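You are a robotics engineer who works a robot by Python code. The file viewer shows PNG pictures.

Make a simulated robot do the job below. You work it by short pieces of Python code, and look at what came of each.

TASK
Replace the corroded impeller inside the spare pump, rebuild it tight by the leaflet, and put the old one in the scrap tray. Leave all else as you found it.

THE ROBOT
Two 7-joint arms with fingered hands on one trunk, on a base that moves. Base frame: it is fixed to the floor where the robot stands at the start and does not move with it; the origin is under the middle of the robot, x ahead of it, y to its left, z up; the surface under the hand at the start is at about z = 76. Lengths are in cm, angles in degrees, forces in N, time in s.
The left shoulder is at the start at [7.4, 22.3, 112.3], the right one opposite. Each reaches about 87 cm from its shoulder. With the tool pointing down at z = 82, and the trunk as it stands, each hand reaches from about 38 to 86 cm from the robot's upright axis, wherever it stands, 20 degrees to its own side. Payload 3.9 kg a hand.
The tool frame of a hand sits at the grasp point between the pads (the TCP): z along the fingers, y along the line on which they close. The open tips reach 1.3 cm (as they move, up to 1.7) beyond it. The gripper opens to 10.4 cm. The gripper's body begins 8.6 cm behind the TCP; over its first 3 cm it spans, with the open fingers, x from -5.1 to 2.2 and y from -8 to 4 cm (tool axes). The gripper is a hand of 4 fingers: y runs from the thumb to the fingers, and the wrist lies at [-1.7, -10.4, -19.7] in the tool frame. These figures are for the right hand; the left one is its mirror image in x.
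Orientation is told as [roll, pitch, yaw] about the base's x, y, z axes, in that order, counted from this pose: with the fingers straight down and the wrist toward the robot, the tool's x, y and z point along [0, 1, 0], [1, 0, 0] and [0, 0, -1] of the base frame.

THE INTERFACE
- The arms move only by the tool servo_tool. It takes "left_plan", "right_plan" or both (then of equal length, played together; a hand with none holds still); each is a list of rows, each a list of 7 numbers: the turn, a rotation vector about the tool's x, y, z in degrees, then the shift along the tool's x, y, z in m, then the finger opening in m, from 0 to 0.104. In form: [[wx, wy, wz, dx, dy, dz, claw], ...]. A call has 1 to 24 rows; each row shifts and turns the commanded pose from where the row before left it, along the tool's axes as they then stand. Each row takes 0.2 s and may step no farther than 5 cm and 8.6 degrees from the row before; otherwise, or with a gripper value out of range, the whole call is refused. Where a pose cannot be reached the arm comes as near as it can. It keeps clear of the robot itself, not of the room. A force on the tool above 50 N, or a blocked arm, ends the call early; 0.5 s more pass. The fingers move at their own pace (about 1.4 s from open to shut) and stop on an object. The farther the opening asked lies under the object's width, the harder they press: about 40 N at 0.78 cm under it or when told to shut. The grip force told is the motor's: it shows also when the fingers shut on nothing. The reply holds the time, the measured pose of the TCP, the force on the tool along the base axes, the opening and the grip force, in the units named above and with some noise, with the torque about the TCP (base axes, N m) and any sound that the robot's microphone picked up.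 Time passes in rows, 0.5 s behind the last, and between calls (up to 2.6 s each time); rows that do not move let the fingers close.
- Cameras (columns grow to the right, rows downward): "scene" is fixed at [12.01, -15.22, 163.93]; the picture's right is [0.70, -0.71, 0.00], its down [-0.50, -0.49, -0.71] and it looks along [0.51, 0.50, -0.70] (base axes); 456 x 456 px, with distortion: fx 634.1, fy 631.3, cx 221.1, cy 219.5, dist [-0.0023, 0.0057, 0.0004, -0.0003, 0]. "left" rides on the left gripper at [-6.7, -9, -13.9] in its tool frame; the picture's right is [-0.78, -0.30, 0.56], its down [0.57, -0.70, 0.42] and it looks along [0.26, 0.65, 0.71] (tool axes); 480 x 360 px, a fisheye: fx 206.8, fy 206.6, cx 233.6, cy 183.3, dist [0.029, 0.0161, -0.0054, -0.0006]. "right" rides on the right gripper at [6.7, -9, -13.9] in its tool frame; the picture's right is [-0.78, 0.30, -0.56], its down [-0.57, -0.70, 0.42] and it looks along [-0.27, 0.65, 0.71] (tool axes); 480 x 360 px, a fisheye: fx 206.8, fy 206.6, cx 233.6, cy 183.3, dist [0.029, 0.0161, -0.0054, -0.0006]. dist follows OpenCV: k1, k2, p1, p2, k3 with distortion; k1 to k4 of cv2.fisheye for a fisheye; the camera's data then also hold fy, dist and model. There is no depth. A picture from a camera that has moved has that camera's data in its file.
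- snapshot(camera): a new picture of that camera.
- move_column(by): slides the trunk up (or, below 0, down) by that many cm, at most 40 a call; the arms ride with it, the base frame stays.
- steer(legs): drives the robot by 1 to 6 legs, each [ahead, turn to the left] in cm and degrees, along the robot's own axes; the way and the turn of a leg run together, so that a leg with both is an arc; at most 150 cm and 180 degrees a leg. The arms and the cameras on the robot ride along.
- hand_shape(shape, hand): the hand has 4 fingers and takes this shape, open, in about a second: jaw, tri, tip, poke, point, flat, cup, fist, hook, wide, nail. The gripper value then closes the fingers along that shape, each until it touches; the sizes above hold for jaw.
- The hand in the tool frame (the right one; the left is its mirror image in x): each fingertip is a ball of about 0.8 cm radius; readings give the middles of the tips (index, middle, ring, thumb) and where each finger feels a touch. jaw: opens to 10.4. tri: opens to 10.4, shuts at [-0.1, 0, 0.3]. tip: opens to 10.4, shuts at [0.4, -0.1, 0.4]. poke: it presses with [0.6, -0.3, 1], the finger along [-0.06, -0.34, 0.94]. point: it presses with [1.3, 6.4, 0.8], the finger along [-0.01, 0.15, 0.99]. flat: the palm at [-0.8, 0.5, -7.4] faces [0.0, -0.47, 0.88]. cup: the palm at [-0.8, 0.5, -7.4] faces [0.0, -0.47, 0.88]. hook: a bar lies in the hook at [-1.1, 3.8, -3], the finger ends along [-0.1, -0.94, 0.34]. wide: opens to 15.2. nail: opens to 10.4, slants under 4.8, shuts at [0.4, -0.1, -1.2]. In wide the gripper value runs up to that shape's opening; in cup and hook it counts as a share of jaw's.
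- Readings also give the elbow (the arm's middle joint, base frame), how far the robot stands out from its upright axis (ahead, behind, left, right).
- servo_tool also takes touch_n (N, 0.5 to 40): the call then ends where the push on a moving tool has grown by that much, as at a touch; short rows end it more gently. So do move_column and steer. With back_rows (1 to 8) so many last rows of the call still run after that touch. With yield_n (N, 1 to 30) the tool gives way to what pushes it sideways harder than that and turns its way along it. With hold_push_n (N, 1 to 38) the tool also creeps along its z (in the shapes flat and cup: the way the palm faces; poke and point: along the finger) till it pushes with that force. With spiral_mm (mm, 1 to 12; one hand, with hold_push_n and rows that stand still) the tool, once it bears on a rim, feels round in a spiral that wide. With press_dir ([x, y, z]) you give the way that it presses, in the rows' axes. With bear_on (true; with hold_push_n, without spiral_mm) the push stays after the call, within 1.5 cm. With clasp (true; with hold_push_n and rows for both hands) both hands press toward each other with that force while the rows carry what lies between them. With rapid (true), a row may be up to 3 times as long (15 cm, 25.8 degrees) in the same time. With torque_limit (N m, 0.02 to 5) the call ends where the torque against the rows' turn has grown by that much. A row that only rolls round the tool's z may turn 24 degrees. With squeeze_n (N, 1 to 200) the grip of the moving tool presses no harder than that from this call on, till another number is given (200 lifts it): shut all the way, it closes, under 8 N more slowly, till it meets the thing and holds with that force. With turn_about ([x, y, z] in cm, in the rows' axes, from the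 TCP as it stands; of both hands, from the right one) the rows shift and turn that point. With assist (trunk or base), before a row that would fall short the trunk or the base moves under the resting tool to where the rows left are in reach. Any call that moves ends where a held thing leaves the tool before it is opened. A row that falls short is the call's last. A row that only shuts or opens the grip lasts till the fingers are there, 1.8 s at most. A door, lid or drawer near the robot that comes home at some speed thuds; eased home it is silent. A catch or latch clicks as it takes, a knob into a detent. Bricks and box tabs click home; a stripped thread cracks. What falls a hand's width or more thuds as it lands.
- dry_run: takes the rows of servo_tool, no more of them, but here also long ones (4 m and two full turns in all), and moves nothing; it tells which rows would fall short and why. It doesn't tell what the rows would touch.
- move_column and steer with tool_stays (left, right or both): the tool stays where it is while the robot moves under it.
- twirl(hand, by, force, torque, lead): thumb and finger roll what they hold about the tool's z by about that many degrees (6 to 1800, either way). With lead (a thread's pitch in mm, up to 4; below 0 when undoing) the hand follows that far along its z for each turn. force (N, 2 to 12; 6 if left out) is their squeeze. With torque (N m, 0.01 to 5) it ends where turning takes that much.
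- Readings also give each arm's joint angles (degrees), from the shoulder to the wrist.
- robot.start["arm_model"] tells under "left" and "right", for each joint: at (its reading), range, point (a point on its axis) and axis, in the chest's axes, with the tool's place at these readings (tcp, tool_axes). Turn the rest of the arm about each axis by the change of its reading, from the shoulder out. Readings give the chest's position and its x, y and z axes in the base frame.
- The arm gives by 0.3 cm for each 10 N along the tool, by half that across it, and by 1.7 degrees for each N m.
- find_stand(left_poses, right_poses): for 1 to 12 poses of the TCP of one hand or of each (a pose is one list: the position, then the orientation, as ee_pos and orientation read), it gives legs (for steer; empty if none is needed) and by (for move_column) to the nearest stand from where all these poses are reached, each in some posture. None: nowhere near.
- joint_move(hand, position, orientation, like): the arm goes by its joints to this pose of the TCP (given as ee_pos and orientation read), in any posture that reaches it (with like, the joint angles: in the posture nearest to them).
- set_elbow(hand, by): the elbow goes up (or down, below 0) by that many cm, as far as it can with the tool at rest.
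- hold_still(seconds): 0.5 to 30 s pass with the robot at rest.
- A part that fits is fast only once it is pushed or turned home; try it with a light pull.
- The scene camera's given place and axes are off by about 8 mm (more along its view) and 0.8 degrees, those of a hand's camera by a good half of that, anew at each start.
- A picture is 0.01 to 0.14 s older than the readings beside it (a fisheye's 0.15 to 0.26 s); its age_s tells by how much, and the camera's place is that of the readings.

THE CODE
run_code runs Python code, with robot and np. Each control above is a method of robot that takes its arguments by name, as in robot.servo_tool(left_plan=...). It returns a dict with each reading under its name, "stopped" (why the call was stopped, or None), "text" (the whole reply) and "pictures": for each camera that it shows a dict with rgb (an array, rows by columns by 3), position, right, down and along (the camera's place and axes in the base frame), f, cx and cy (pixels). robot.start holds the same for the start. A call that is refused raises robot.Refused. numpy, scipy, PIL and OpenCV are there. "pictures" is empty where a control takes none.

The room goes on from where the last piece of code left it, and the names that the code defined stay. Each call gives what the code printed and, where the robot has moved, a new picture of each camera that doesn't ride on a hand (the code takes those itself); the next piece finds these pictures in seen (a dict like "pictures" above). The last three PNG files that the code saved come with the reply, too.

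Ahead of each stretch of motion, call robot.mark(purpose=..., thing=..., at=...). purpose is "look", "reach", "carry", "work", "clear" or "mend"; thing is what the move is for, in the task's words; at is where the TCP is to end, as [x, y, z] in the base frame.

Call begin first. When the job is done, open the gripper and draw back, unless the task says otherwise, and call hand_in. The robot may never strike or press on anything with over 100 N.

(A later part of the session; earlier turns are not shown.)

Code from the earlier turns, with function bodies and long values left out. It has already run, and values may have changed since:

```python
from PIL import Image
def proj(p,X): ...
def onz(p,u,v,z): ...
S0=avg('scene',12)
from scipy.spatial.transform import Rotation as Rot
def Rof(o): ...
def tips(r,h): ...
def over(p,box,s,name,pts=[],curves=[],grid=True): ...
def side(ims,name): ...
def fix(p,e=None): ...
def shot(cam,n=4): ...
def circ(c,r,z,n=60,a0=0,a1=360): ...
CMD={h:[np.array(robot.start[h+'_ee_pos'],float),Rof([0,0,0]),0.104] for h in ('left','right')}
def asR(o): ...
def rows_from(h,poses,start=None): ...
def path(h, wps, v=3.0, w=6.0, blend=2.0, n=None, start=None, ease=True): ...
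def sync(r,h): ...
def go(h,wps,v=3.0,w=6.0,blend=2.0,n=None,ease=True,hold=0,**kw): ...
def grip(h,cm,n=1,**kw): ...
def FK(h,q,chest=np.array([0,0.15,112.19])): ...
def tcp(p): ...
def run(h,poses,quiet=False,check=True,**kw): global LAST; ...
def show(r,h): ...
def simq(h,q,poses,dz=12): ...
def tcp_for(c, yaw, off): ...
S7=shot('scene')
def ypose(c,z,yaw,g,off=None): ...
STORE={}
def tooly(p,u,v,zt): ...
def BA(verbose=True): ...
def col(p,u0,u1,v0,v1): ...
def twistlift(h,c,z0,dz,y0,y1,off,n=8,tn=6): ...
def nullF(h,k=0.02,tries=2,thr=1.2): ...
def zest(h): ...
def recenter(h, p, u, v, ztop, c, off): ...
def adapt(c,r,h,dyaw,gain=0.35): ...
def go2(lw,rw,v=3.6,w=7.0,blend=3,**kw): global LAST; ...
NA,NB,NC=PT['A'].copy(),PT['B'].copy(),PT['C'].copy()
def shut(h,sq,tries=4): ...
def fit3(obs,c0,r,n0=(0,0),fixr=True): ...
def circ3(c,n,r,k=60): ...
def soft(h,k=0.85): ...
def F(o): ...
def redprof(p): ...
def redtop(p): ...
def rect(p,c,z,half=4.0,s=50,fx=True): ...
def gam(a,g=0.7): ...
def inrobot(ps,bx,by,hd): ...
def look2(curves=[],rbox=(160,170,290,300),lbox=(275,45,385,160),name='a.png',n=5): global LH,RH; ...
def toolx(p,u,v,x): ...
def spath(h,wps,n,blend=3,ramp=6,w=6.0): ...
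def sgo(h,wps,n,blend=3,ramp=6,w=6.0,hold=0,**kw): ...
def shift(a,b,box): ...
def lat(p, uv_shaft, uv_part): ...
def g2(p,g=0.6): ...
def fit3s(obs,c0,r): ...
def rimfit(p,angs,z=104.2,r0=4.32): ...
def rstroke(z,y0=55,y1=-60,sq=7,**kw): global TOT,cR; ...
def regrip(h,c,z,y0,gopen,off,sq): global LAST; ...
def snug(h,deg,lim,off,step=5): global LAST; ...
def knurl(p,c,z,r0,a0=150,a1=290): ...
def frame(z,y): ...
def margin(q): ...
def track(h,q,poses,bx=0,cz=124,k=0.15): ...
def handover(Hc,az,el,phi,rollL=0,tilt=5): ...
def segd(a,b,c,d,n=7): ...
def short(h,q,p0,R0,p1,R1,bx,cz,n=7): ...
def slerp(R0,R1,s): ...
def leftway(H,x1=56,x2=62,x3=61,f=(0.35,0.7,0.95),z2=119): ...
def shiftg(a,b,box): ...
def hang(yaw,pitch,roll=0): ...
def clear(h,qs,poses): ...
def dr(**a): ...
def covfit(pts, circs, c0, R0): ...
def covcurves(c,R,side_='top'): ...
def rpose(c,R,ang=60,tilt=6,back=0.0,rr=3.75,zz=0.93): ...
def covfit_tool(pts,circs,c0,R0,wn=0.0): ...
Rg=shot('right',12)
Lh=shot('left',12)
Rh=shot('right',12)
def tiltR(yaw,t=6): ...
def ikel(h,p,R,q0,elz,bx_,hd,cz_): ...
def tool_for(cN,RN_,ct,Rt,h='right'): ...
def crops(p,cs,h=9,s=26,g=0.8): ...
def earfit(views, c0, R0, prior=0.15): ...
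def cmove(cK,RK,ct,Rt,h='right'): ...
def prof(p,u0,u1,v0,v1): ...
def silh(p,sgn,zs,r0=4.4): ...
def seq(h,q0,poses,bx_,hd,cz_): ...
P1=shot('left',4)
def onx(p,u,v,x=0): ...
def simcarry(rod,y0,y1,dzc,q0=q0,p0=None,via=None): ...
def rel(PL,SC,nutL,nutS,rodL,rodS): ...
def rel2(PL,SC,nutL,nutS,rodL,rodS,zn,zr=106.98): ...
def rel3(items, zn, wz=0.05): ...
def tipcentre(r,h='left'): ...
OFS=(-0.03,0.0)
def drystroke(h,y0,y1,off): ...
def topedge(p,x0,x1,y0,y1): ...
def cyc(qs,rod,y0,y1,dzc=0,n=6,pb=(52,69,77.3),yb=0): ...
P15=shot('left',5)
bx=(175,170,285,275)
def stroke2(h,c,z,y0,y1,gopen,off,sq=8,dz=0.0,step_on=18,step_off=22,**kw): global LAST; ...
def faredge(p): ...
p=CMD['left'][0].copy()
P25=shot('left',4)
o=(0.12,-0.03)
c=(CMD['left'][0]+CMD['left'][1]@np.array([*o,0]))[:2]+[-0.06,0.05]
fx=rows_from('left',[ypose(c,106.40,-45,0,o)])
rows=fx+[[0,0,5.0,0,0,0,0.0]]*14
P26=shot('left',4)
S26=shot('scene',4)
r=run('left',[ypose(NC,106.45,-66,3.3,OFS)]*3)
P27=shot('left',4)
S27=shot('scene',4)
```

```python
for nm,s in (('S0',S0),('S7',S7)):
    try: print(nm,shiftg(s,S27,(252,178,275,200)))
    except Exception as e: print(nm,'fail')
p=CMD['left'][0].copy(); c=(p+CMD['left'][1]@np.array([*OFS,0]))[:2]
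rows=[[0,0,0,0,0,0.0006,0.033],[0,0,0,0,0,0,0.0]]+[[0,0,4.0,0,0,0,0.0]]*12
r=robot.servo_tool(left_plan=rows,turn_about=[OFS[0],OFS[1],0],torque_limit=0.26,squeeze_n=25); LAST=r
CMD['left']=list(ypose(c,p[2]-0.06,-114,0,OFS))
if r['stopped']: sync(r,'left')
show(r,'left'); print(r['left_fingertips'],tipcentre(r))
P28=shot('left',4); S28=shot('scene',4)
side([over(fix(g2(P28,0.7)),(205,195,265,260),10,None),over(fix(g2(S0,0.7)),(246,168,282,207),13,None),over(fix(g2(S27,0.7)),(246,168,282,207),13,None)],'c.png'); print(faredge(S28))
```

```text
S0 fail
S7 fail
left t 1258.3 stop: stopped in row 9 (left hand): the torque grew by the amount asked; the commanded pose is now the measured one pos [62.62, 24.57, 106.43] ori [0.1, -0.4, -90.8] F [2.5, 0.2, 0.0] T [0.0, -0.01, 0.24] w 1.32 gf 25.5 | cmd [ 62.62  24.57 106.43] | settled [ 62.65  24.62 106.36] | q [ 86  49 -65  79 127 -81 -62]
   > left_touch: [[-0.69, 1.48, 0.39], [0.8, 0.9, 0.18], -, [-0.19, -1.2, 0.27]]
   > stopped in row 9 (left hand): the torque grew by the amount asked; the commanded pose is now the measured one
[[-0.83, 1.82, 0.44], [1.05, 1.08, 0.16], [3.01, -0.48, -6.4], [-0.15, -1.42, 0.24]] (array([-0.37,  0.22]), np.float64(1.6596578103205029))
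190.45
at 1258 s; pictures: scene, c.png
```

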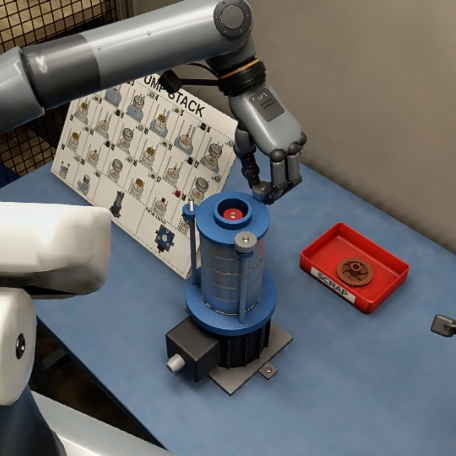

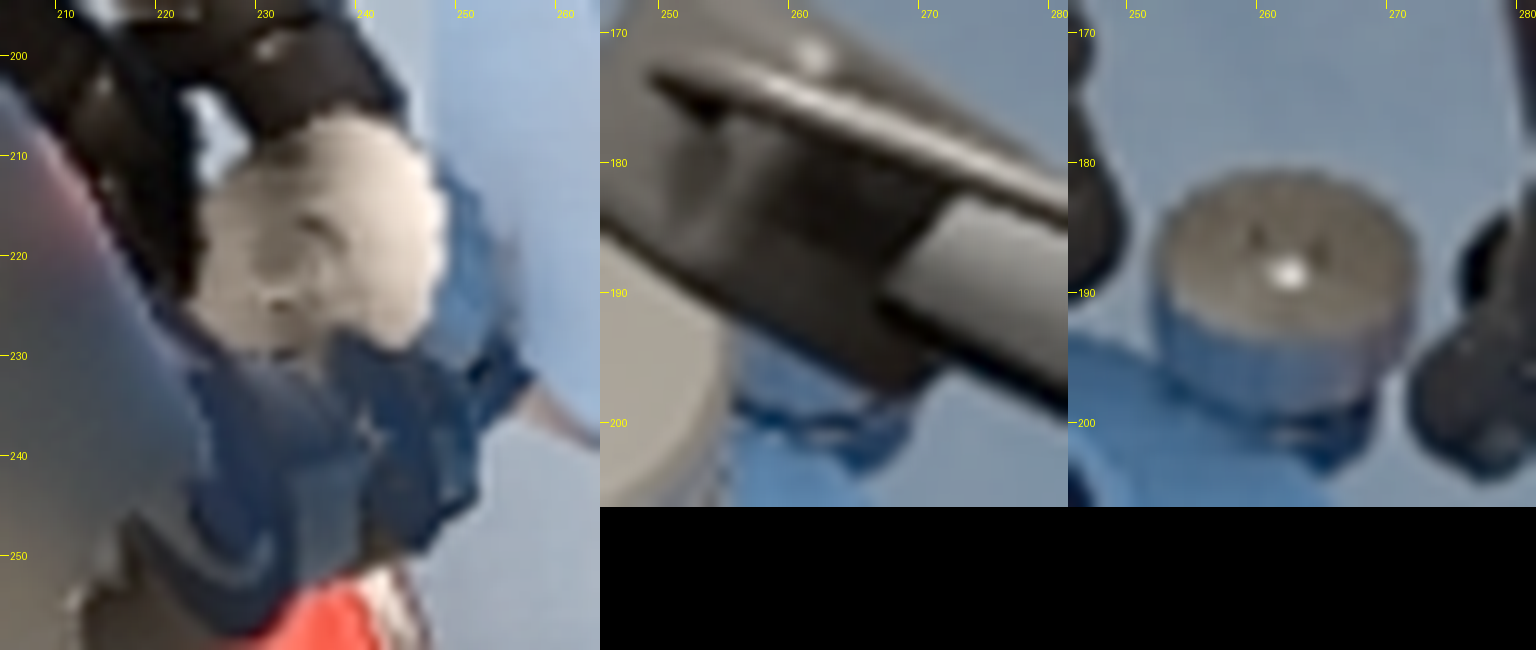

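```python
print(onz(fix(P15),387.6,301.6,1.5), onz(fix(P1),368.4,298.6,1.5))
def links(h,q,cz,bx_=9.4,hd=20):
    a,R,J=FK(h,q,np.array([0,.15,cz])); Rz=Rot.from_euler('z',hd,degrees=True).as_matrix()
    return np.vstack([J,a])@Rz.T+[bx_,0,0]
qr=np.array(LAST['right_joint angles']); pr=np.array(LAST['right_ee_pos']); Rr_=Rof(LAST['right_orientation'])
ps=[(pr+[0,0,d],Rr_,0) for d in np.linspace(0,40,21)]
Q=simq('right',qr,inrobot(ps,9.4,0,20),dz=118.6-112.19)
for i in (0,5,10,15,20): print(np.round(Q[i]),np.round(links('right',Q[i],118.6-2*i)[[1,3,5]]).tolist())
print(robot.start['arm_model']['right'].keys() if hasattr(robot.start['arm_model']['right'],'keys') else '')
print(dr(right_plan=rows_from('right',[(CMD['right'][0]+[0,0,d],CMD['right'][1],0.04) for d in np.linspace(4,40,10)])))
print(robot.find_stand(left_poses=[[26.8,50.25,1.3,0,0,30]]))
print(LAST['left_elbow'],LAST['left_joint angles'],LAST['chest position'])
```

```text
[26.55 50.43  1.5 ] [26.21 50.07  1.5 ]
[  66.  109.  -70.  125. -103.   48. -135.] [[25.0, -17.0, 120.0], [37.0, -43.0, 128.0], [55.0, -15.0, 119.0]]
[  74.  112.  -63.  122.  -88.   59. -145.] [[25.0, -17.0, 110.0], [35.0, -43.0, 120.0], [55.0, -15.0, 119.0]]
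[  82.  109.  -56.  114.  -81.   74. -150.] [[25.0, -17.0, 100.0], [36.0, -42.0, 110.0], [55.0, -15.0, 119.0]]
[  92.  100.  -50.  100.  -81.   91. -153.] [[25.0, -17.0, 91.0], [40.0, -40.0, 101.0], [55.0, -15.0, 119.0]]
[ 106.   87.  -49.   81.  -87.  106. -158.] [[25.0, -17.0, 81.0], [44.0, -35.0, 94.0], [55.0, -15.0, 119.0]]
dict_keys(['at', 'range', 'point', 'axis', 'slides', 'tcp', 'tool_axes'])
ok
{'stopped': None, 'text': 'legs: []\nby: -60.0', 'legs': [], 'by': -60.0, 'pictures': {}}
[30.28, 44.17, 123.92] [86.2, 49.2, -65.0, 79.2, 127.3, -81.4, -62.4] [9.26, 0.09, 118.4]
at 1258 s; pictures: scene
```

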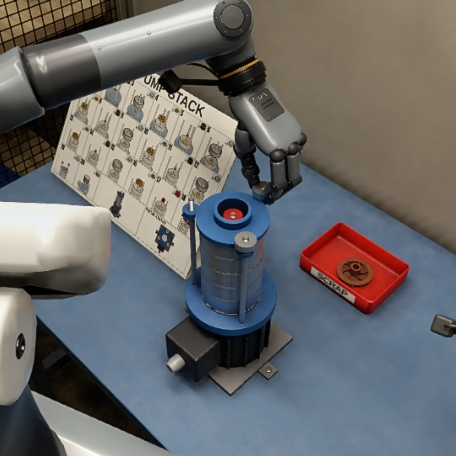

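```python
q0=np.array(LAST['left_joint angles']); p=CMD['left'][0].copy()
CF=np.array([26.5,50.3])
def simfloor(ez,yawf,verbose=True,via=None):
    q1=ikel('left',p+[0,0,5],asR(-88),q0,ez,9.4,20,118.4); q1=q1[0] if isinstance(q1,tuple) else q1
    st=[p+[0,0,5],asR(-88),0.036]
    wps=via or [([52,36,112],-50),([40,54,98],-10),([28.5,56,84],yawf*0.5),([26.5,52,66],yawf),([26.2,50,50],yawf)]
    ps=path('left',wps,start=st,blend=5)
    more=path('left',[([*CF,41.3],yawf)],start=ps[-1])
    Q=simq('left',q1,inrobot(ps+more,9.4,0,20),dz=118.4-112.19)
    print('elbow',ez,'yaw',yawf,'n',len(ps),'margin',round(min(margin(q) for q in Q),1),'max j2',Q[:,1].max().round(),'end',np.round(Q[-1]))
    if verbose:
        for i in range(0,len(Q),4): print(np.round(Q[i]).astype(int),np.round(links('left',Q[i],118.4)[[3,5,7]]).astype(int).tolist())
    return ps,Q
for ez in (112,116):
    for yf in (0,30,60): simfloor(ez,yf,False)
ps,Q=simfloor(112,30)
```

```text
elbow 112 yaw 0 n 34 margin 2.9 max j2 42.0 end [   7.   20.   16.   25.   88.  -36. -107.]
elbow 112 yaw 30 n 34 margin 2.9 max j2 42.0 end [ -6.  15.   1.  46.  59.  -8. -43.]
elbow 112 yaw 60 n 35 margin 2.9 max j2 42.0 end [ 12.  -8.  68.  33. -39.   4.  12.]
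elbow 116 yaw 0 n 34 margin 12.9 max j2 73.0 end [-49.   8. -63. 131. 100. -18. -23.]
elbow 116 yaw 30 n 34 margin 14.2 max j2 73.0 end [ -5.  18. -15.  41.  33.   2.  -3.]
elbow 116 yaw 60 n 35 margin 11.6 max j2 73.0 end [ 16.  -8.  82.  30. -62.   9.  23.]
elbow 112 yaw 30 n 34 margin 2.9 max j2 42.0 end [ -6.  15.   1.  46.  59.  -8. -43.]
[  64   25  -15   84   87 -112  -44] [[34, 39, 111], [63, 36, 131], [62, 25, 111]]
[  49   36   -4  107   85 -111  -24] [[27, 44, 107], [51, 43, 131], [55, 33, 112]]
[  31   42    9  120   79 -109  -15] [[18, 46, 102], [42, 49, 128], [49, 41, 108]]
[  12   41   20  124   70 -103  -16] [[9, 45, 98], [34, 54, 122], [43, 49, 102]]
[ -6  35  27 127  58 -94 -17] [[2, 40, 95], [27, 57, 114], [37, 55, 94]]
[-22  22  28 129  44 -81 -18] [[-4, 31, 93], [19, 55, 105], [30, 56, 85]]
[-28   9  20 122  29 -63 -18] [[-5, 24, 92], [17, 51, 93], [27, 54, 74]]
[-27   0  17 105  22 -45 -20] [[-2, 20, 91], [17, 48, 82], [26, 52, 62]]
[-20   2  16  81  27 -28 -27] [[0, 22, 90], [16, 46, 71], [26, 50, 51]]
[-12   8  11  59  40 -16 -35] [[4, 27, 90], [17, 46, 64], [26, 50, 44]]
at 1258 s; pictures: none, as the robot has not moved
```

```python
robot.mark(purpose='clear',thing='thumb nut',at=[62.4,24.6,111.4])
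r=grip('left',3.4,quiet=True)
p=CMD['left'][0].copy()
r=go('left',[(p+[-0.1,0,5],-88,3.6)],v=1.8)
robot.mark(purpose='mend',thing='thumb nut on the floor',at=[26.5,50.3,1.3])
r=robot.set_elbow(hand='left',by=-9); LAST=r; print(r['left_elbow'],r['left_joint angles'],r['left_ee_pos'])
wps=[([52,36,112],-50,3.8),([40,54,98],-15,3.8),([29,55,85],5,3.8),([26.5,52,76],10,3.8)]
ps=spath('left',wps,24,blend=5,ramp=4)
rows=np.array(rows_from('left',ps)); print(np.linalg.norm(rows[:,3:6],axis=1).max(),np.linalg.norm(rows[:,:3],axis=1).max())
print(dr(left_plan=rows.tolist()))
ps_l=ps[1::2]+path('left',[([26.5,50.3,41.3],10)],start=ps[-1],n=10)
print(robot.dry_run(left_plan=rows_from('left',ps_l))['text'])
Q=simq('left',np.array(r['left_joint angles']),inrobot(ps+path('left',[([26.5,50.3,41.3],10)],start=ps[-1]),9.4,0,20),dz=118.4-112.19)
for i in list(range(0,len(Q),4))+[-1]: print(np.round(Q[i]).astype(int),np.round(links('left',Q[i],118.4)[[3,5,7]]).astype(int).tolist())
S29=shot('scene',6); side([over(fix(g2(S29,0.8)),bx,7.5,None),over(fix(g2(S7,0.8)),bx,7.5,None)],'c.png')
```

```text
left t 1260.9 stop: None pos [62.39, 24.53, 111.47] ori [-0.1, 0.1, -88.5] F [0.0, -0.1, 0.0] T [0.01, 0.03, 0.0] w 3.54 gf 0.0 | cmd [ 62.52  24.57 111.43] | settled [ 62.18  24.69 111.63] | q [ 90  50 -62  78 128 -85 -57]
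[32.07, 42.53, 117.76] [73.5, 38.7, -34.9, 80.0, 106.3, -98.7, -49.7] [62.42, 24.57, 111.45]
0.037609754698874655 7.521950939774939
ok
every row is in reach
left fingertips at the last pose, as now bent (base frame): [[29.4, 50.3, 41.0], [29.0, 52.2, 41.0], [25.5, 53.6, 46.8], [24.1, 50.3, 41.1]]
[ 73  40 -35  82 106 -98 -48] [[32, 43, 117], [63, 35, 131], [62, 25, 111]]
[ 60  56 -27 102 106 -90 -30] [[24, 49, 116], [54, 41, 131], [57, 31, 112]]
[ 34  80 -11 119 106 -76 -18] [[10, 53, 117], [43, 48, 128], [49, 40, 109]]
[-11  85  18 121 100 -63 -17] [[-1, 51, 116], [33, 56, 121], [42, 50, 101]]
[-37  68  27 127  79 -55 -10] [[-10, 45, 111], [24, 57, 111], [34, 55, 91]]
[-46  54  15 128  55 -43  -3] [[-14, 39, 107], [17, 53, 99], [27, 53, 79]]
[-44  49   7 124  47 -39  -3] [[-14, 37, 105], [16, 52, 94], [26, 52, 74]]
[-34  41  -6 104  43 -28 -11] [[-10, 36, 99], [16, 51, 82], [27, 51, 62]]
[-19  37 -20  77  54 -13 -23] [[-4, 37, 96], [16, 51, 70], [27, 51, 50]]
[ 11  35 -81  36  71  22   5] [[9, 39, 94], [16, 50, 61], [26, 50, 41]]
[ 11  35 -81  36  71  22   5] [[9, 39, 94], [16, 50, 61], [26, 50, 41]]
at 1262 s; pictures: scene, c.png
```

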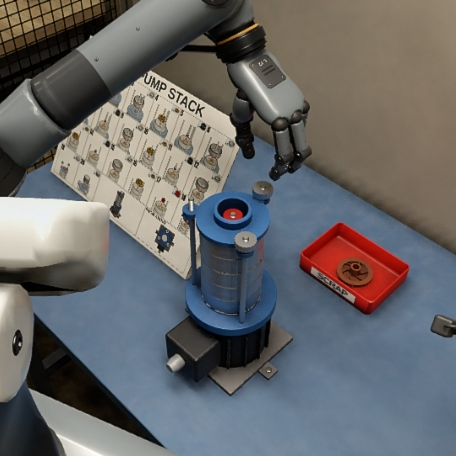

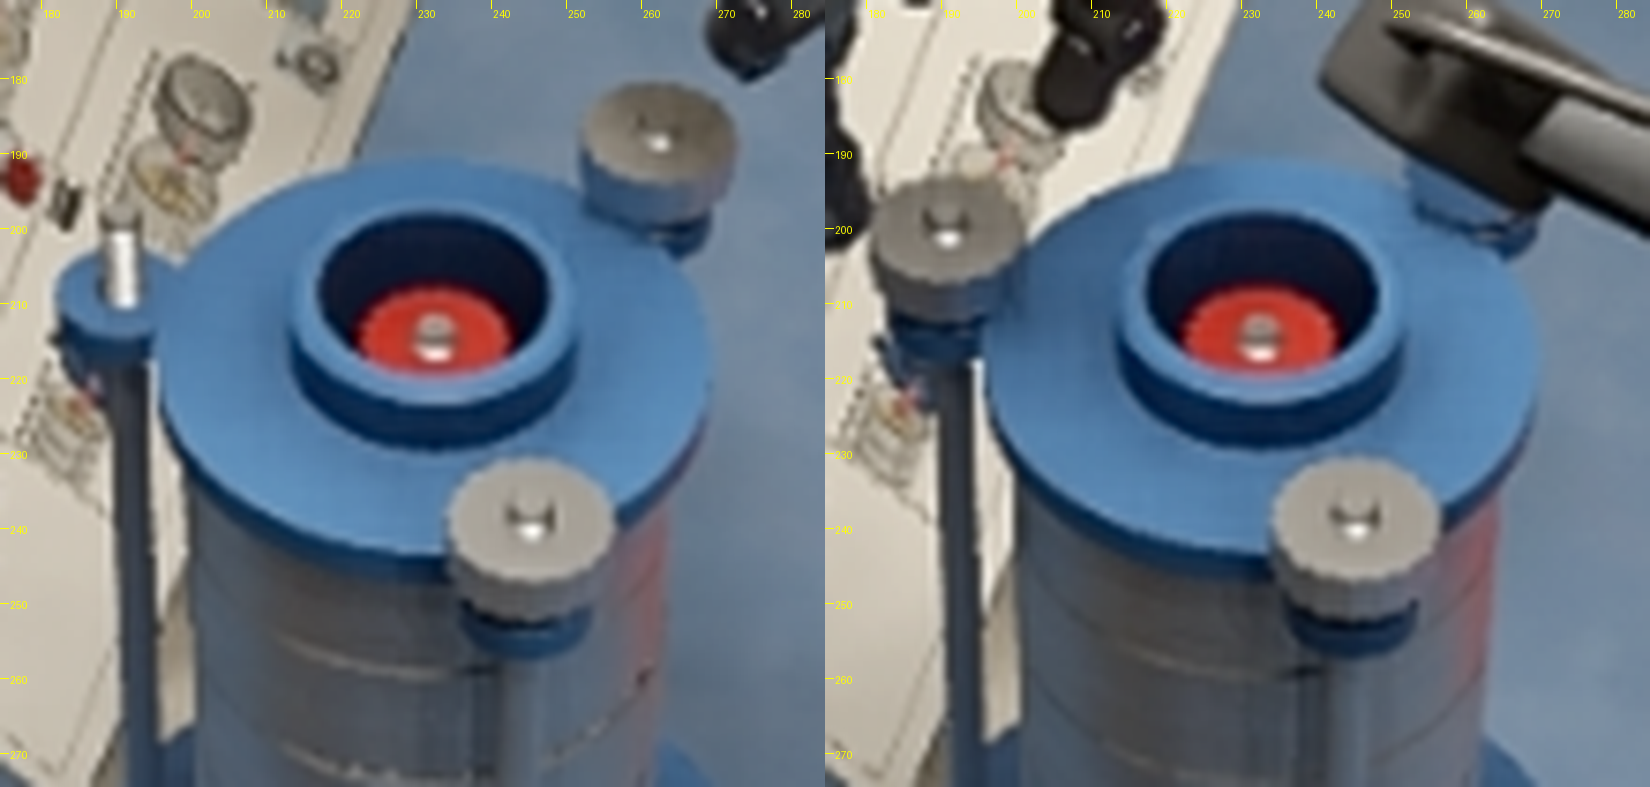

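```python
r=run('left',ps)
P30=shot('left',4)
Image.fromarray(P30['rgb']).resize((960,720),Image.LANCZOS).save('a.png'); print(r['left_elbow'],r['stands out'],proj(fix(P30),[[26.5,50.3,1.5]]))
```

```text
left t 1267.3 stop: None pos [26.55, 52.37, 76.17] ori [0.0, -0.3, 9.3] F [0.6, 1.0, 0.4] T [-0.02, 0.02, 0.01] w 3.7 gf 0.0 | cmd [26.5 52.  76. ] | settled [26.59 52.36 75.97] | q [-45  49  10 125  50 -41  -5]
[-14.18, 36.99, 104.99] [54.6, 23.8, 50.8, 57.2] [[342.78 270.07]]
at 1267 s; pictures: scene, a.png
```

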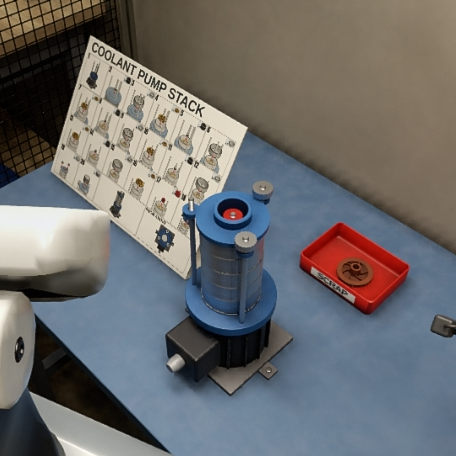

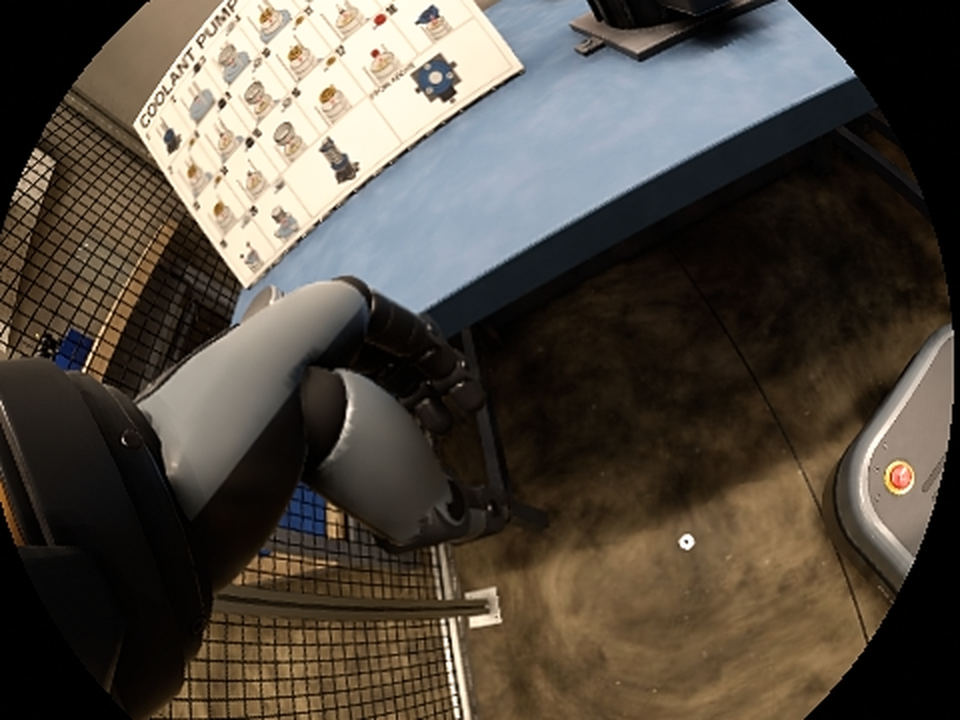

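```python
r=robot.move_column(by=-40,tool_stays='right'); LAST=r
print(r['text'])
CMD['left'][0]=CMD['left'][0]+[0,0,r['left_ee_pos'][2]-76.07]
P31=shot('left',4)
u,v=proj(fix(P31),[[26.5,50.3,1.5]])[0].astype(int); print(u,v)
Image.fromarray(P31['rgb']).resize((960,720),Image.LANCZOS).save('a.png')
over(g2(P31,1.2),(u-20,v-20,u+20,v+20),16,'c.png')
```

```text
time: 1273.8
left_ee_pos: [26.65, 52.27, 36.07]
left_orientation: [0.0, -0.2, 9.3]
left_wrist_force: [-0.3, 0.5, 0.1]
left_wrist_torque: [0.02, 0.03, -0.01]
left_grip_width: 3.7
left_gripper_force: 0.0
left_shape: tri
left_fingertips: [[-0.85, 2.71, 0.36], [1.12, 2.66, 0.37], [2.97, -0.7, -5.44], [0.05, -2.76, 0.27]]
left_joint angles: [-44.8, 49.3, 10.1, 125.4, 50.2, -40.7, -4.6]
left_elbow: [-14.48, 37.09, 65.34]
right_ee_pos: [64.12, -10.01, 99.64]
right_orientation: [-0.3, -0.1, 19.8]
right_wrist_force: [-0.4, 0.3, 0.4]
right_wrist_torque: [-0.03, 0.02, 0.0]
right_grip_width: 3.91
right_gripper_force: 0.1
right_shape: tri
right_fingertips: [[0.85, 2.75, 0.44], [-1.03, 2.79, 0.37], [-3.02, -0.61, -5.41], [0.11, -2.82, 0.29]]
right_joint angles: [106.9, 85.8, -49.1, 80.4, -87.8, 106.9, -158.1]
right_elbow: [43.87, -35.12, 93.75]
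trunk travel left (down, up): [-23.7, 70.3]
robot x, y, heading: [9.47, -0.09, 20.1]
stands out: [54.6, 23.8, 50.8, 51.4]
chest position: [9.24, 0.05, 78.31]
chest axes: [[0.9396, 0.3423, -0.0003], [-0.3423, 0.9396, -0.0001], [0.0002, 0.0002, 1.0]]
326 261
at 1274 s; pictures: scene, a.png, c.png
```

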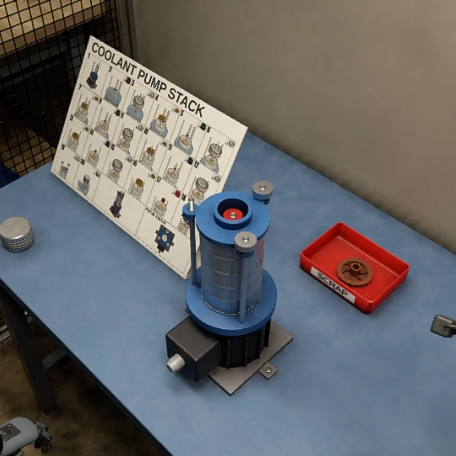

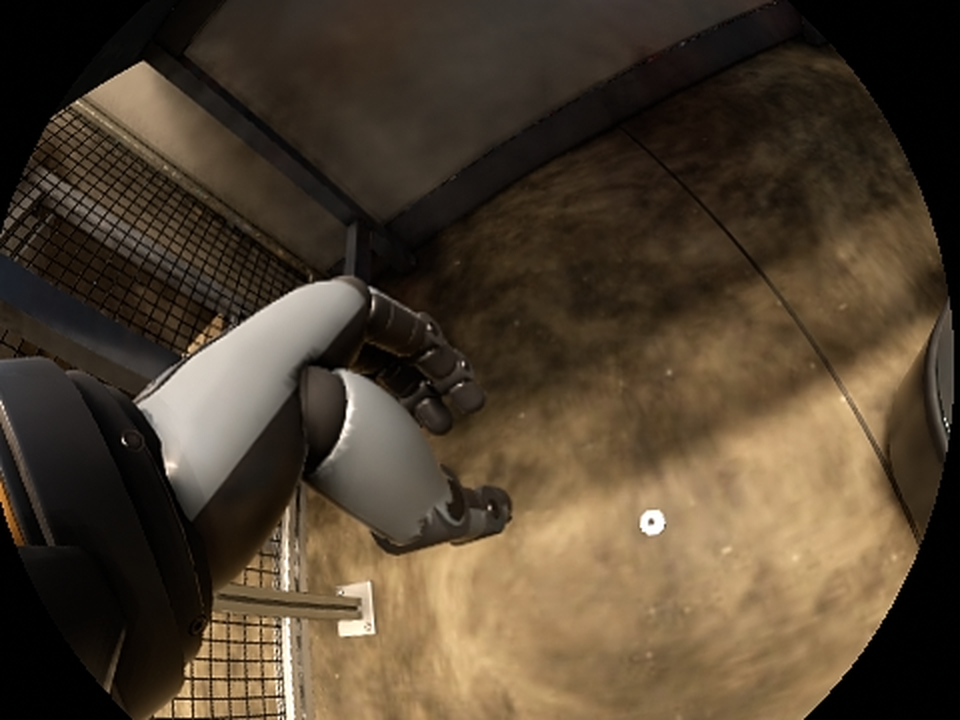

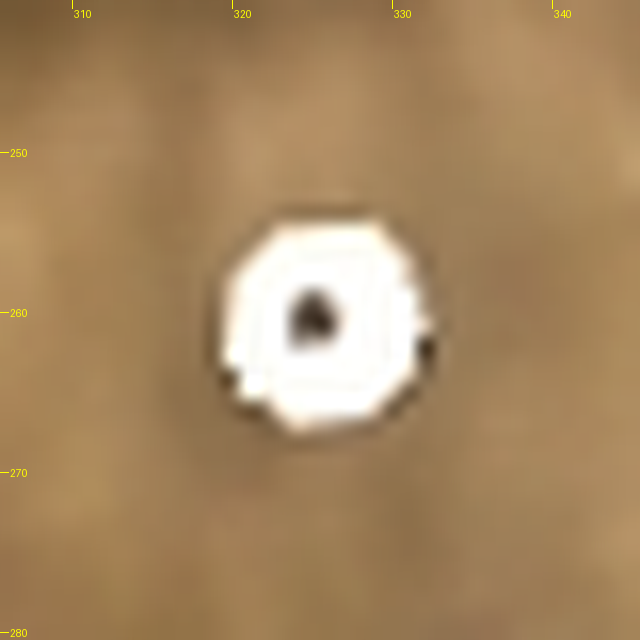

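```python
c3=onz(fix(P31),325.5,260.6,1.2)[:2]; print(c3)
soft('left')
ps=spath('left',[([c3[0]-0.3,c3[1]-0.3,6.5],10,3.8)],13,ramp=4); ps+=[ps[-1]]
print(dr(left_plan=rows_from('left',ps+path('left',[([c3[0],c3[1],1.2],10)],start=ps[-1],n=4))))
r=run('left',ps)
P32=shot('left',6)
u,v=proj(fix(P32),[[*c3,1.3]])[0].astype(int); print(u,v)
side([over(g2(P32,1.0),(u-25,v-25,u+25,v+25),16,None),over(g2(P32,2.5),(u-25,v-25,u+25,v+25),16,None)],'c.png')
```

```text
[26.75 50.41]
ok
left t 1276.7 stop: None pos [26.26, 50.2, 6.38] ori [0.0, 0.0, 10.1] F [1.2, -0.2, 0.0] T [-0.02, 0.0, 0.02] w 3.69 gf 0.1 | cmd [26.45 50.11  6.5 ] | settled [26.37 50.3   6.41] | q [-11  39 -32  66  68  -5 -30]
258 234
at 1277 s; pictures: scene, c.png
```

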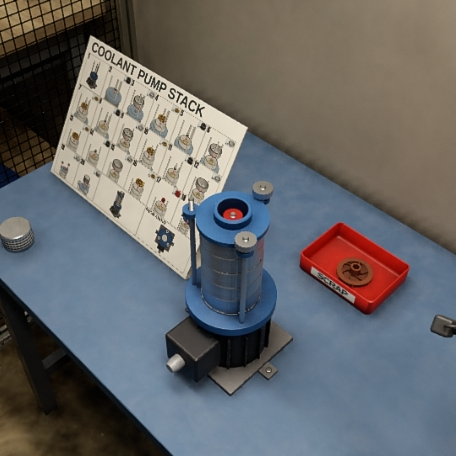

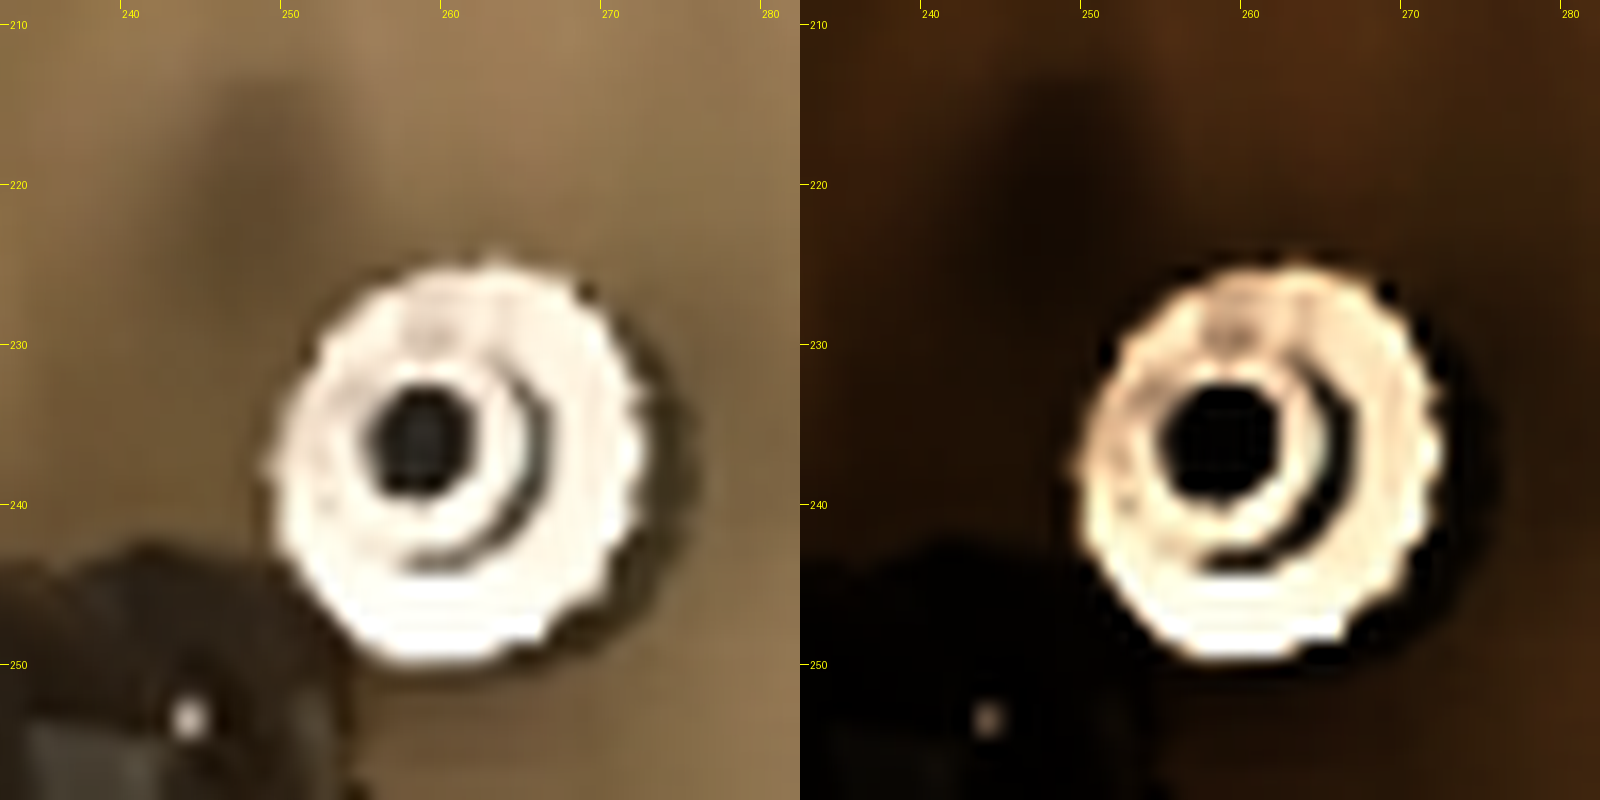

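```python
np.set_printoptions(precision=2,suppress=True)
for k in ['Hc','el','az','phi','RLh','pL','RRh','pR','qLs','pLs','RLs','pRs','RRs','RCv','cL','RLc']:
    print(k,globals()[k])
for k in ['Lg','Rg','Lh','Rh']:
    try: a,R=tcp(globals()[k]); print(k,a,'z',R[:,2],'y',R[:,1])
    except Exception as e: print(k,e)
side([Image.fromarray(Lh['rgb']),Image.fromarray(Rh['rgb']),Image.fromarray(Rg['rgb'])],'c.png')
```

```text
Hc [66.05 -3.53 95.39]
el -4.989511320316975
az -77.8756205744883
phi 122.74134413336556
RLh [[ 0.44  0.82  0.36]
 [ 0.59  0.04 -0.81]
 [-0.68  0.57 -0.47]]
pL [ 60.99  -7.56 107.34]
RRh [[ 0.93 -0.06 -0.36]
 [ 0.34  0.48  0.81]
 [ 0.12 -0.87  0.47]]
pR [ 57.98  -6.65 101.4 ]
qLs [  11.4   81.1   41.7  118.6   88.5 -107.9   26. ]
pLs [ 51.61  43.27 124.83]
RLs [[-0.  1.  0.]
 [ 1.  0. -0.]
 [-0.  0. -1.]]
pRs [ 57.83  -6.02 108.34]
RRs [[-0.24  0.97 -0.  ]
 [ 0.97  0.24 -0.  ]
 [ 0.   -0.   -1.  ]]
RCv [[-0.84  0.37  0.41]
 [-0.15  0.56 -0.81]
 [-0.53 -0.74 -0.41]]
cL [ 58.17  -7.24 105.25]
RLc [[-0.84  0.35  0.42]
 [-0.15  0.58 -0.8 ]
 [-0.53 -0.73 -0.43]]
Lg [ 60.87  -7.1  107.49] z [ 0.36 -0.8  -0.47] y [0.82 0.04 0.57]
Rg [ 58.03  -6.75 101.67] z [-0.39  0.77  0.51] y [-0.14  0.5  -0.86]
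Lh [ 60.89  -7.15 107.48] z [ 0.36 -0.81 -0.47] y [0.82 0.04 0.56]
Rh [ 57.98  -6.64 101.55] z [-0.39  0.77  0.51] y [-0.14  0.5  -0.86]
at 1277 s; pictures: c.png
```

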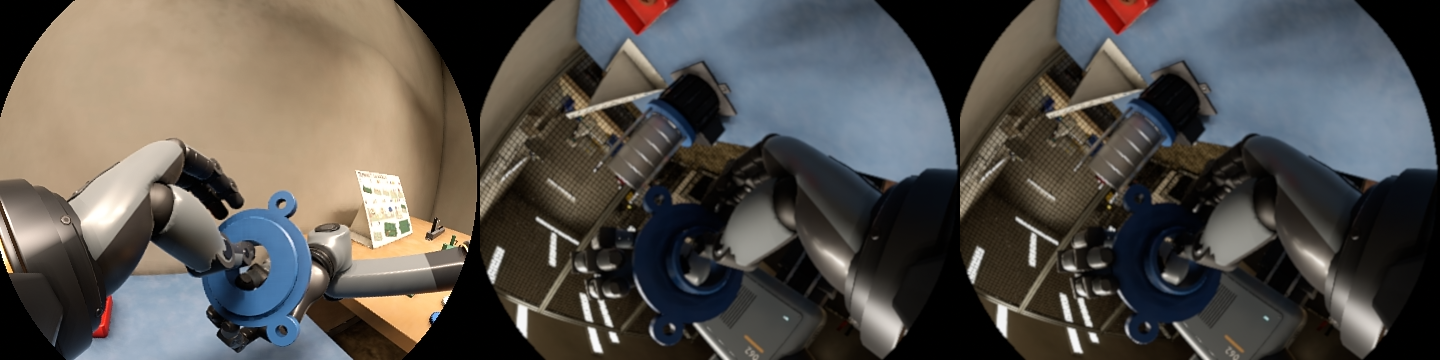

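```python
c3=0.5*(onz(fix(P32),258.9,236,1.5)+onz(fix(P32),261,237.7,1.0))[:2]; print(onz(fix(P32),258.9,236,1.5),onz(fix(P32),261,237.7,1.0))
soft('left'); recenter('left',P32,258.9,236,1.5,c3,OFS)
r=robot.hand_shape(shape='nail',hand='left'); LAST=r; CMD['left'][2]=0.104
t=tcp_for(c3,10,(-0.4,-0.1))
r=go('left',[([t[0],t[1],3.0],10,3.8)],n=5,hold=2)
print(r['left_fingertips'],r['text'].split('\n')[-2:])
P33=shot('left',5)
over(fix(g2(P33,0.9)),(190,175,300,285),8,'c.png',curves=[circ(c3,1.38,1.0)],pts=tips(r,'left')[[0,3]])
```

```text
[26.55 50.34  1.5 ] [26.47 50.36  1.  ]
in tool [-0.    0.18  4.89] tcp by sight [26.34 50.32] cmd [26.34 50.23  6.41] read [26.26, 50.2, 6.38]
left t 1279.5 stop: None pos [26.55, 50.79, 3.16] ori [0.2, 0.1, 10.5] F [-0.7, 0.3, -0.5] T [0.01, 0.03, -0.02] w 3.46 gf 0.3 | cmd [26.54 50.76  3.  ] | settled [26.55 50.78  3.14] | q [  7  42 -69  50  77  15 -10]
   > left_mean force: [0.1, -0.27, 0.01]
[[-0.95, 1.92, -1.47], [1.07, -0.39, -4.76], [3.01, -0.67, -5.67], [-0.17, -2.29, -1.41]] ['chest position: [9.28, 0.1, 78.41]', 'chest axes: [[0.9396, 0.3423, -0.0001], [-0.3423, 0.9396, 0.0], [0.0001, 0.0, 1.0]]']
at 1280 s; pictures: scene, c.png
```

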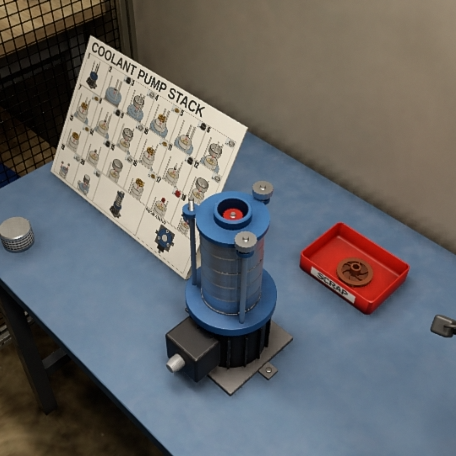

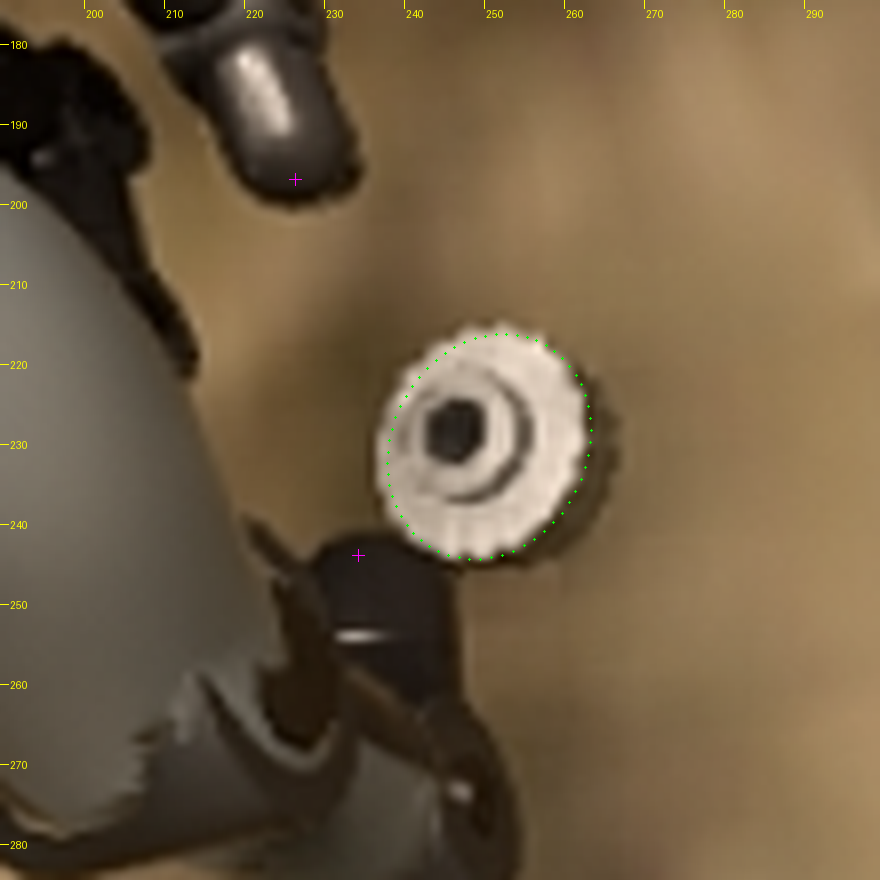

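```python
OFN=(-0.55,-0.17)
print(tooly(P33,246.4,228.3,3.15-1.5),tooly(P33,249.8,230,3.15-1.0))
t=tcp_for(c3,10.4,OFN)
ps=path('left',[([t[0],t[1],-1.6],10)],v=0.8,ease=False)
print(robot.dry_run(left_plan=rows_from('left',ps))['text'])
print(np.round(simq('left',np.array(LAST['left_joint angles']),inrobot(ps,9.4,0,20),dz=78.4-112.19)))
print([k for k in STORE], STORE.get('new impeller',{}).get('tips'))
```

```text
[-0.31  0.01  1.65] [-0.37 -0.07  2.15]
left hand would fall short: row 4, 5, 6 (row 4: the arm is stretched; short by 0.8 cm and 0.0 degrees; the last pose is in reach with the trunk moved by -10.0 cm; with assist the robot looks for a place from which the rows are in reach)
left fingertips at the last pose, as now bent (base frame): [[28.6, 50.3, -0.1], [26.0, 51.9, 3.2], [25.3, 53.7, 4.0], [24.3, 50.4, -0.1]]
[[    9.    39.   -77.    43.    74.    19.    -1.]
 [   11.    35.   -83.    35.    72.    23.     7.]
 [   16.    27.  -110.    21.    87.    30.    17.]
 [   37.    45.  -465.    68.   473.    36.   -21.]
 [ 1190.   105.   910.  -151.  -876.  -462.   171.]
 [ 1078.     5.   765.  -306. -1026.  -402.   -87.]]
['thumb nut A', 'thumb nut B', 'thumb nut C', 'red shaft nut', 'top chamber with its impeller'] None
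at 1280 s; pictures: scene
```

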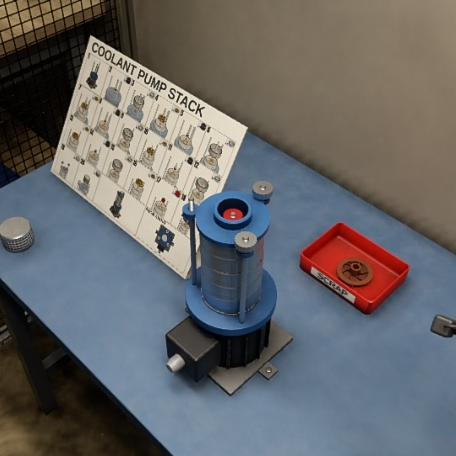

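```python
z0=zest('left')
r=robot.move_column(by=-3); LAST=r; show(r,'left'); CMD['right'][0]=CMD['right'][0]+[0,0,-3]
CMD['left'][0][2]=zest('left')
P34=shot('left',5)
over(fix(g2(P34,0.9)),(190,175,300,285),8,'c.png',curves=[circ(c3,1.38,1.0)],pts=tips(r,'left')[[0,3]])
```

```text
left t 1280.5 stop: None pos [26.67, 50.83, 0.04] ori [0.2, 0.1, 10.5] F [-0.9, 0.4, 0.5] T [-0.04, -0.01, -0.01] w 3.77 gf 0.1 | cmd [26.54 50.76  3.  ] | settled [26.63 50.85  0.17] | q [  7  42 -70  49  78  15  -9]
at 1281 s; pictures: scene, c.png
```

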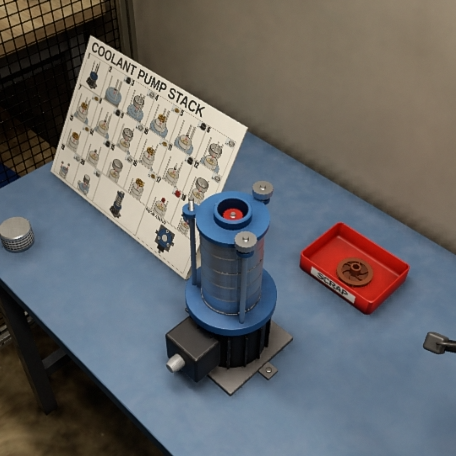

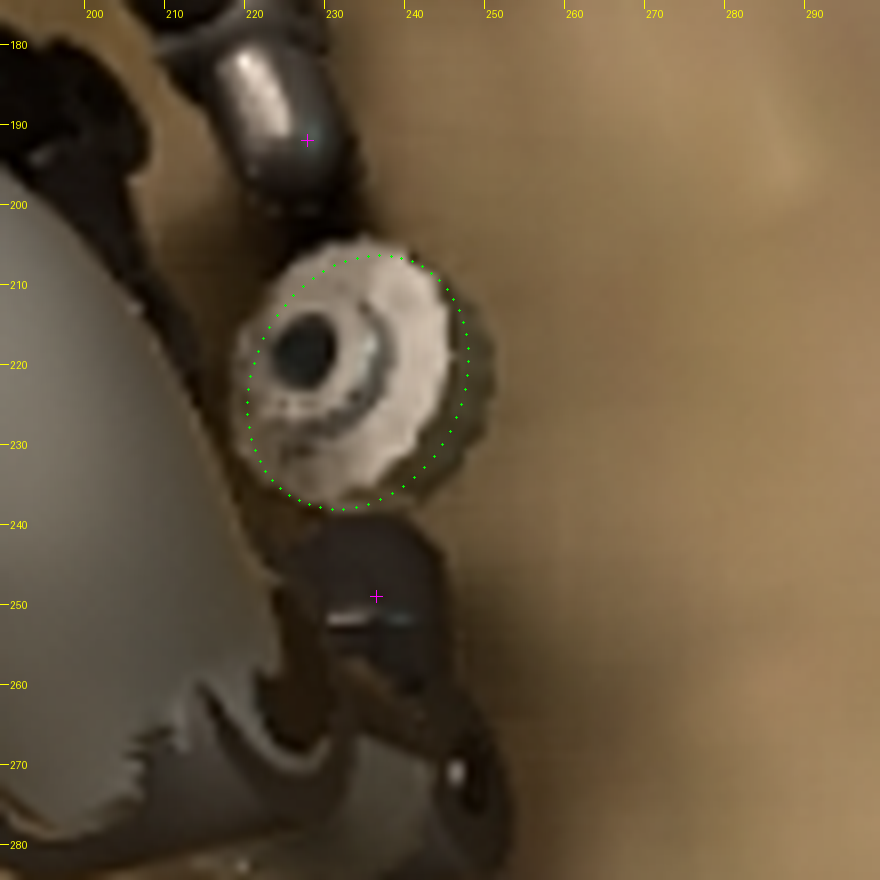

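```python
T=np.array(LAST['left_fingertips']); print(T)
o=0.5*(tooly(P34,227.6,218.3,0.1-1.5)+tooly(P34,231.8,220.3,0.1-1.0)); print(tooly(P34,227.6,218.3,0.1-1.5),tooly(P34,231.8,220.3,0.1-1.0))
mid=0.5*(T[0]+T[3]); d=np.array([o[0]-mid[0],o[1]-mid[1],0]); print('shift in tool',d)
p=CMD['left'][0].copy(); a=p+CMD['left'][1]@d
r=go('left',[(a+[0,0,-0.15],None,3.8),([a[0],a[1],-1.2],None,3.8)],v=0.25,blend=0.05,ease=False,touch_n=2.5)
P35=shot('left',5); print(r['left_fingertips'])
over(fix(g2(P35,0.9)),(190,175,300,285),8,'c.png',pts=tips(r,'left')[[0,3]])
```

```text
[[-1.    2.63 -1.15]
 [ 1.1  -0.41 -4.6 ]
 [ 2.95 -0.75 -5.38]
 [-0.03 -2.67 -1.28]]
[-0.33  0.05 -1.4 ] [-0.39 -0.01 -0.9 ]
shift in tool [0.15 0.04 0.  ]
left t 1282.0 stop: stopped in row 5 (left hand): the force on the tool changed by as much as was asked; the commanded pose now lies on the row's line, as far along as the tool got pos [26.51, 50.97, -0.32] ori [0.2, 0.1, 10.5] F [0.0, 0.4, 2.1] T [0.01, -0.04, 0.01] w 3.78 gf 0.0 | cmd [26.51 50.97 -0.32] | settled [26.66 50.84 -0.49] | q [  9  40 -75  44  75  18  -3]
   > left_touch: [[-1.39, 2.09, -0.38], -, -, -]
   > stopped in row 5 (left hand): the force on the tool changed by as much as was asked; the commanded pose now lies on the row's line, as far along as the tool got
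[[-1.0, 2.63, -1.15], [1.1, -0.41, -4.6], [2.95, -0.75, -5.38], [-0.12, -2.88, -1.36]]
at 1282 s; pictures: scene, c.png
```

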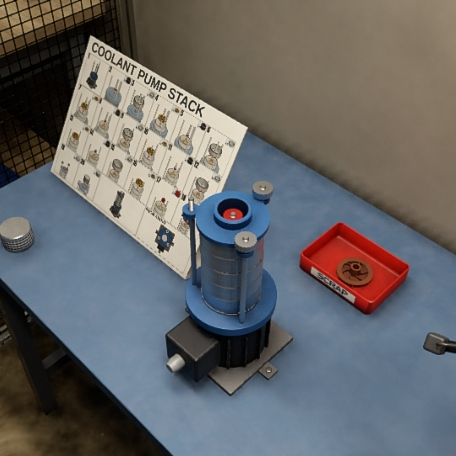

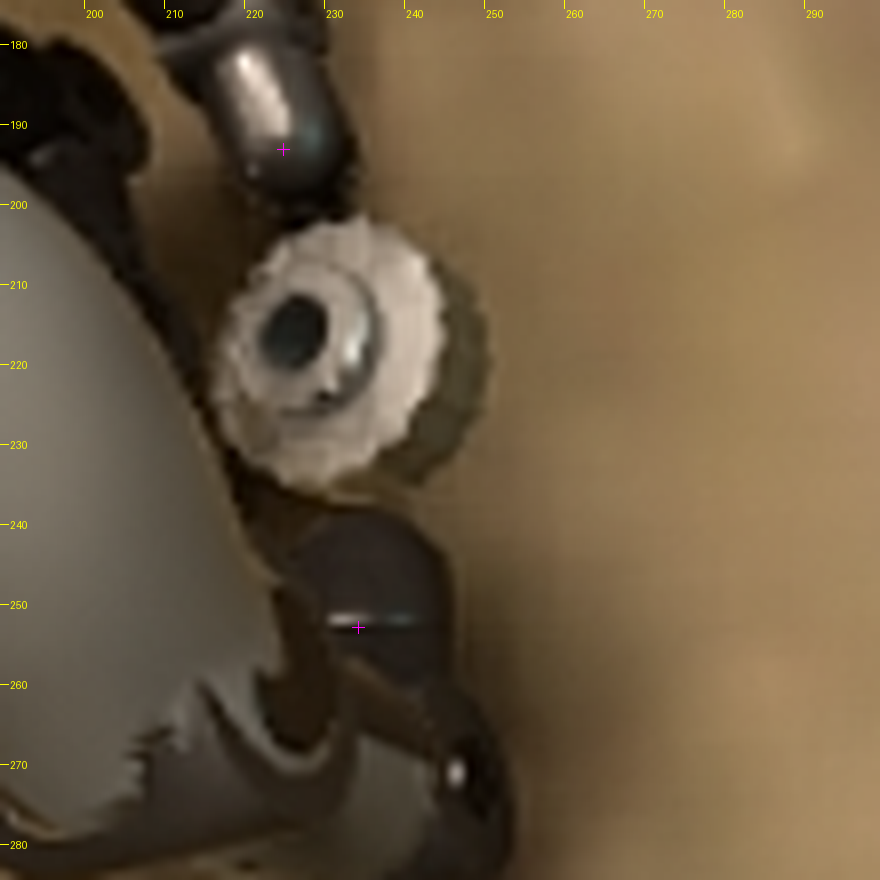

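```python
r=grip('left',0,n=3,squeeze_n=5,hold_push_n=3)
print(r['left_fingertips'])
P36=shot('left',5)
over(fix(g2(P36,0.9)),(190,175,300,285),8,'c.png',pts=tips(r,'left')[[0,3]])
```

```text
left t 1283.8 stop: None pos [26.55, 50.97, -0.35] ori [0.2, 0.0, 10.5] F [0.4, 0.6, 3.2] T [-0.05, -0.04, 0.02] w 2.3 gf 5.3 | cmd [26.55 50.97 -0.35] | settled [26.7  50.83 -0.52] | q [  9  40 -75  44  75  18  -2]
   > left_mean force: [-0.2, -0.57, 2.42]
   > left_touch: [[-0.76, 1.33, -0.93], -, -, [-0.2, -1.4, -1.3]]
[[-0.93, 1.71, -1.14], [1.07, -0.33, -5.29], [3.02, -0.65, -6.01], [-0.12, -2.01, -1.22]]
at 1284 s; pictures: scene, c.png
```

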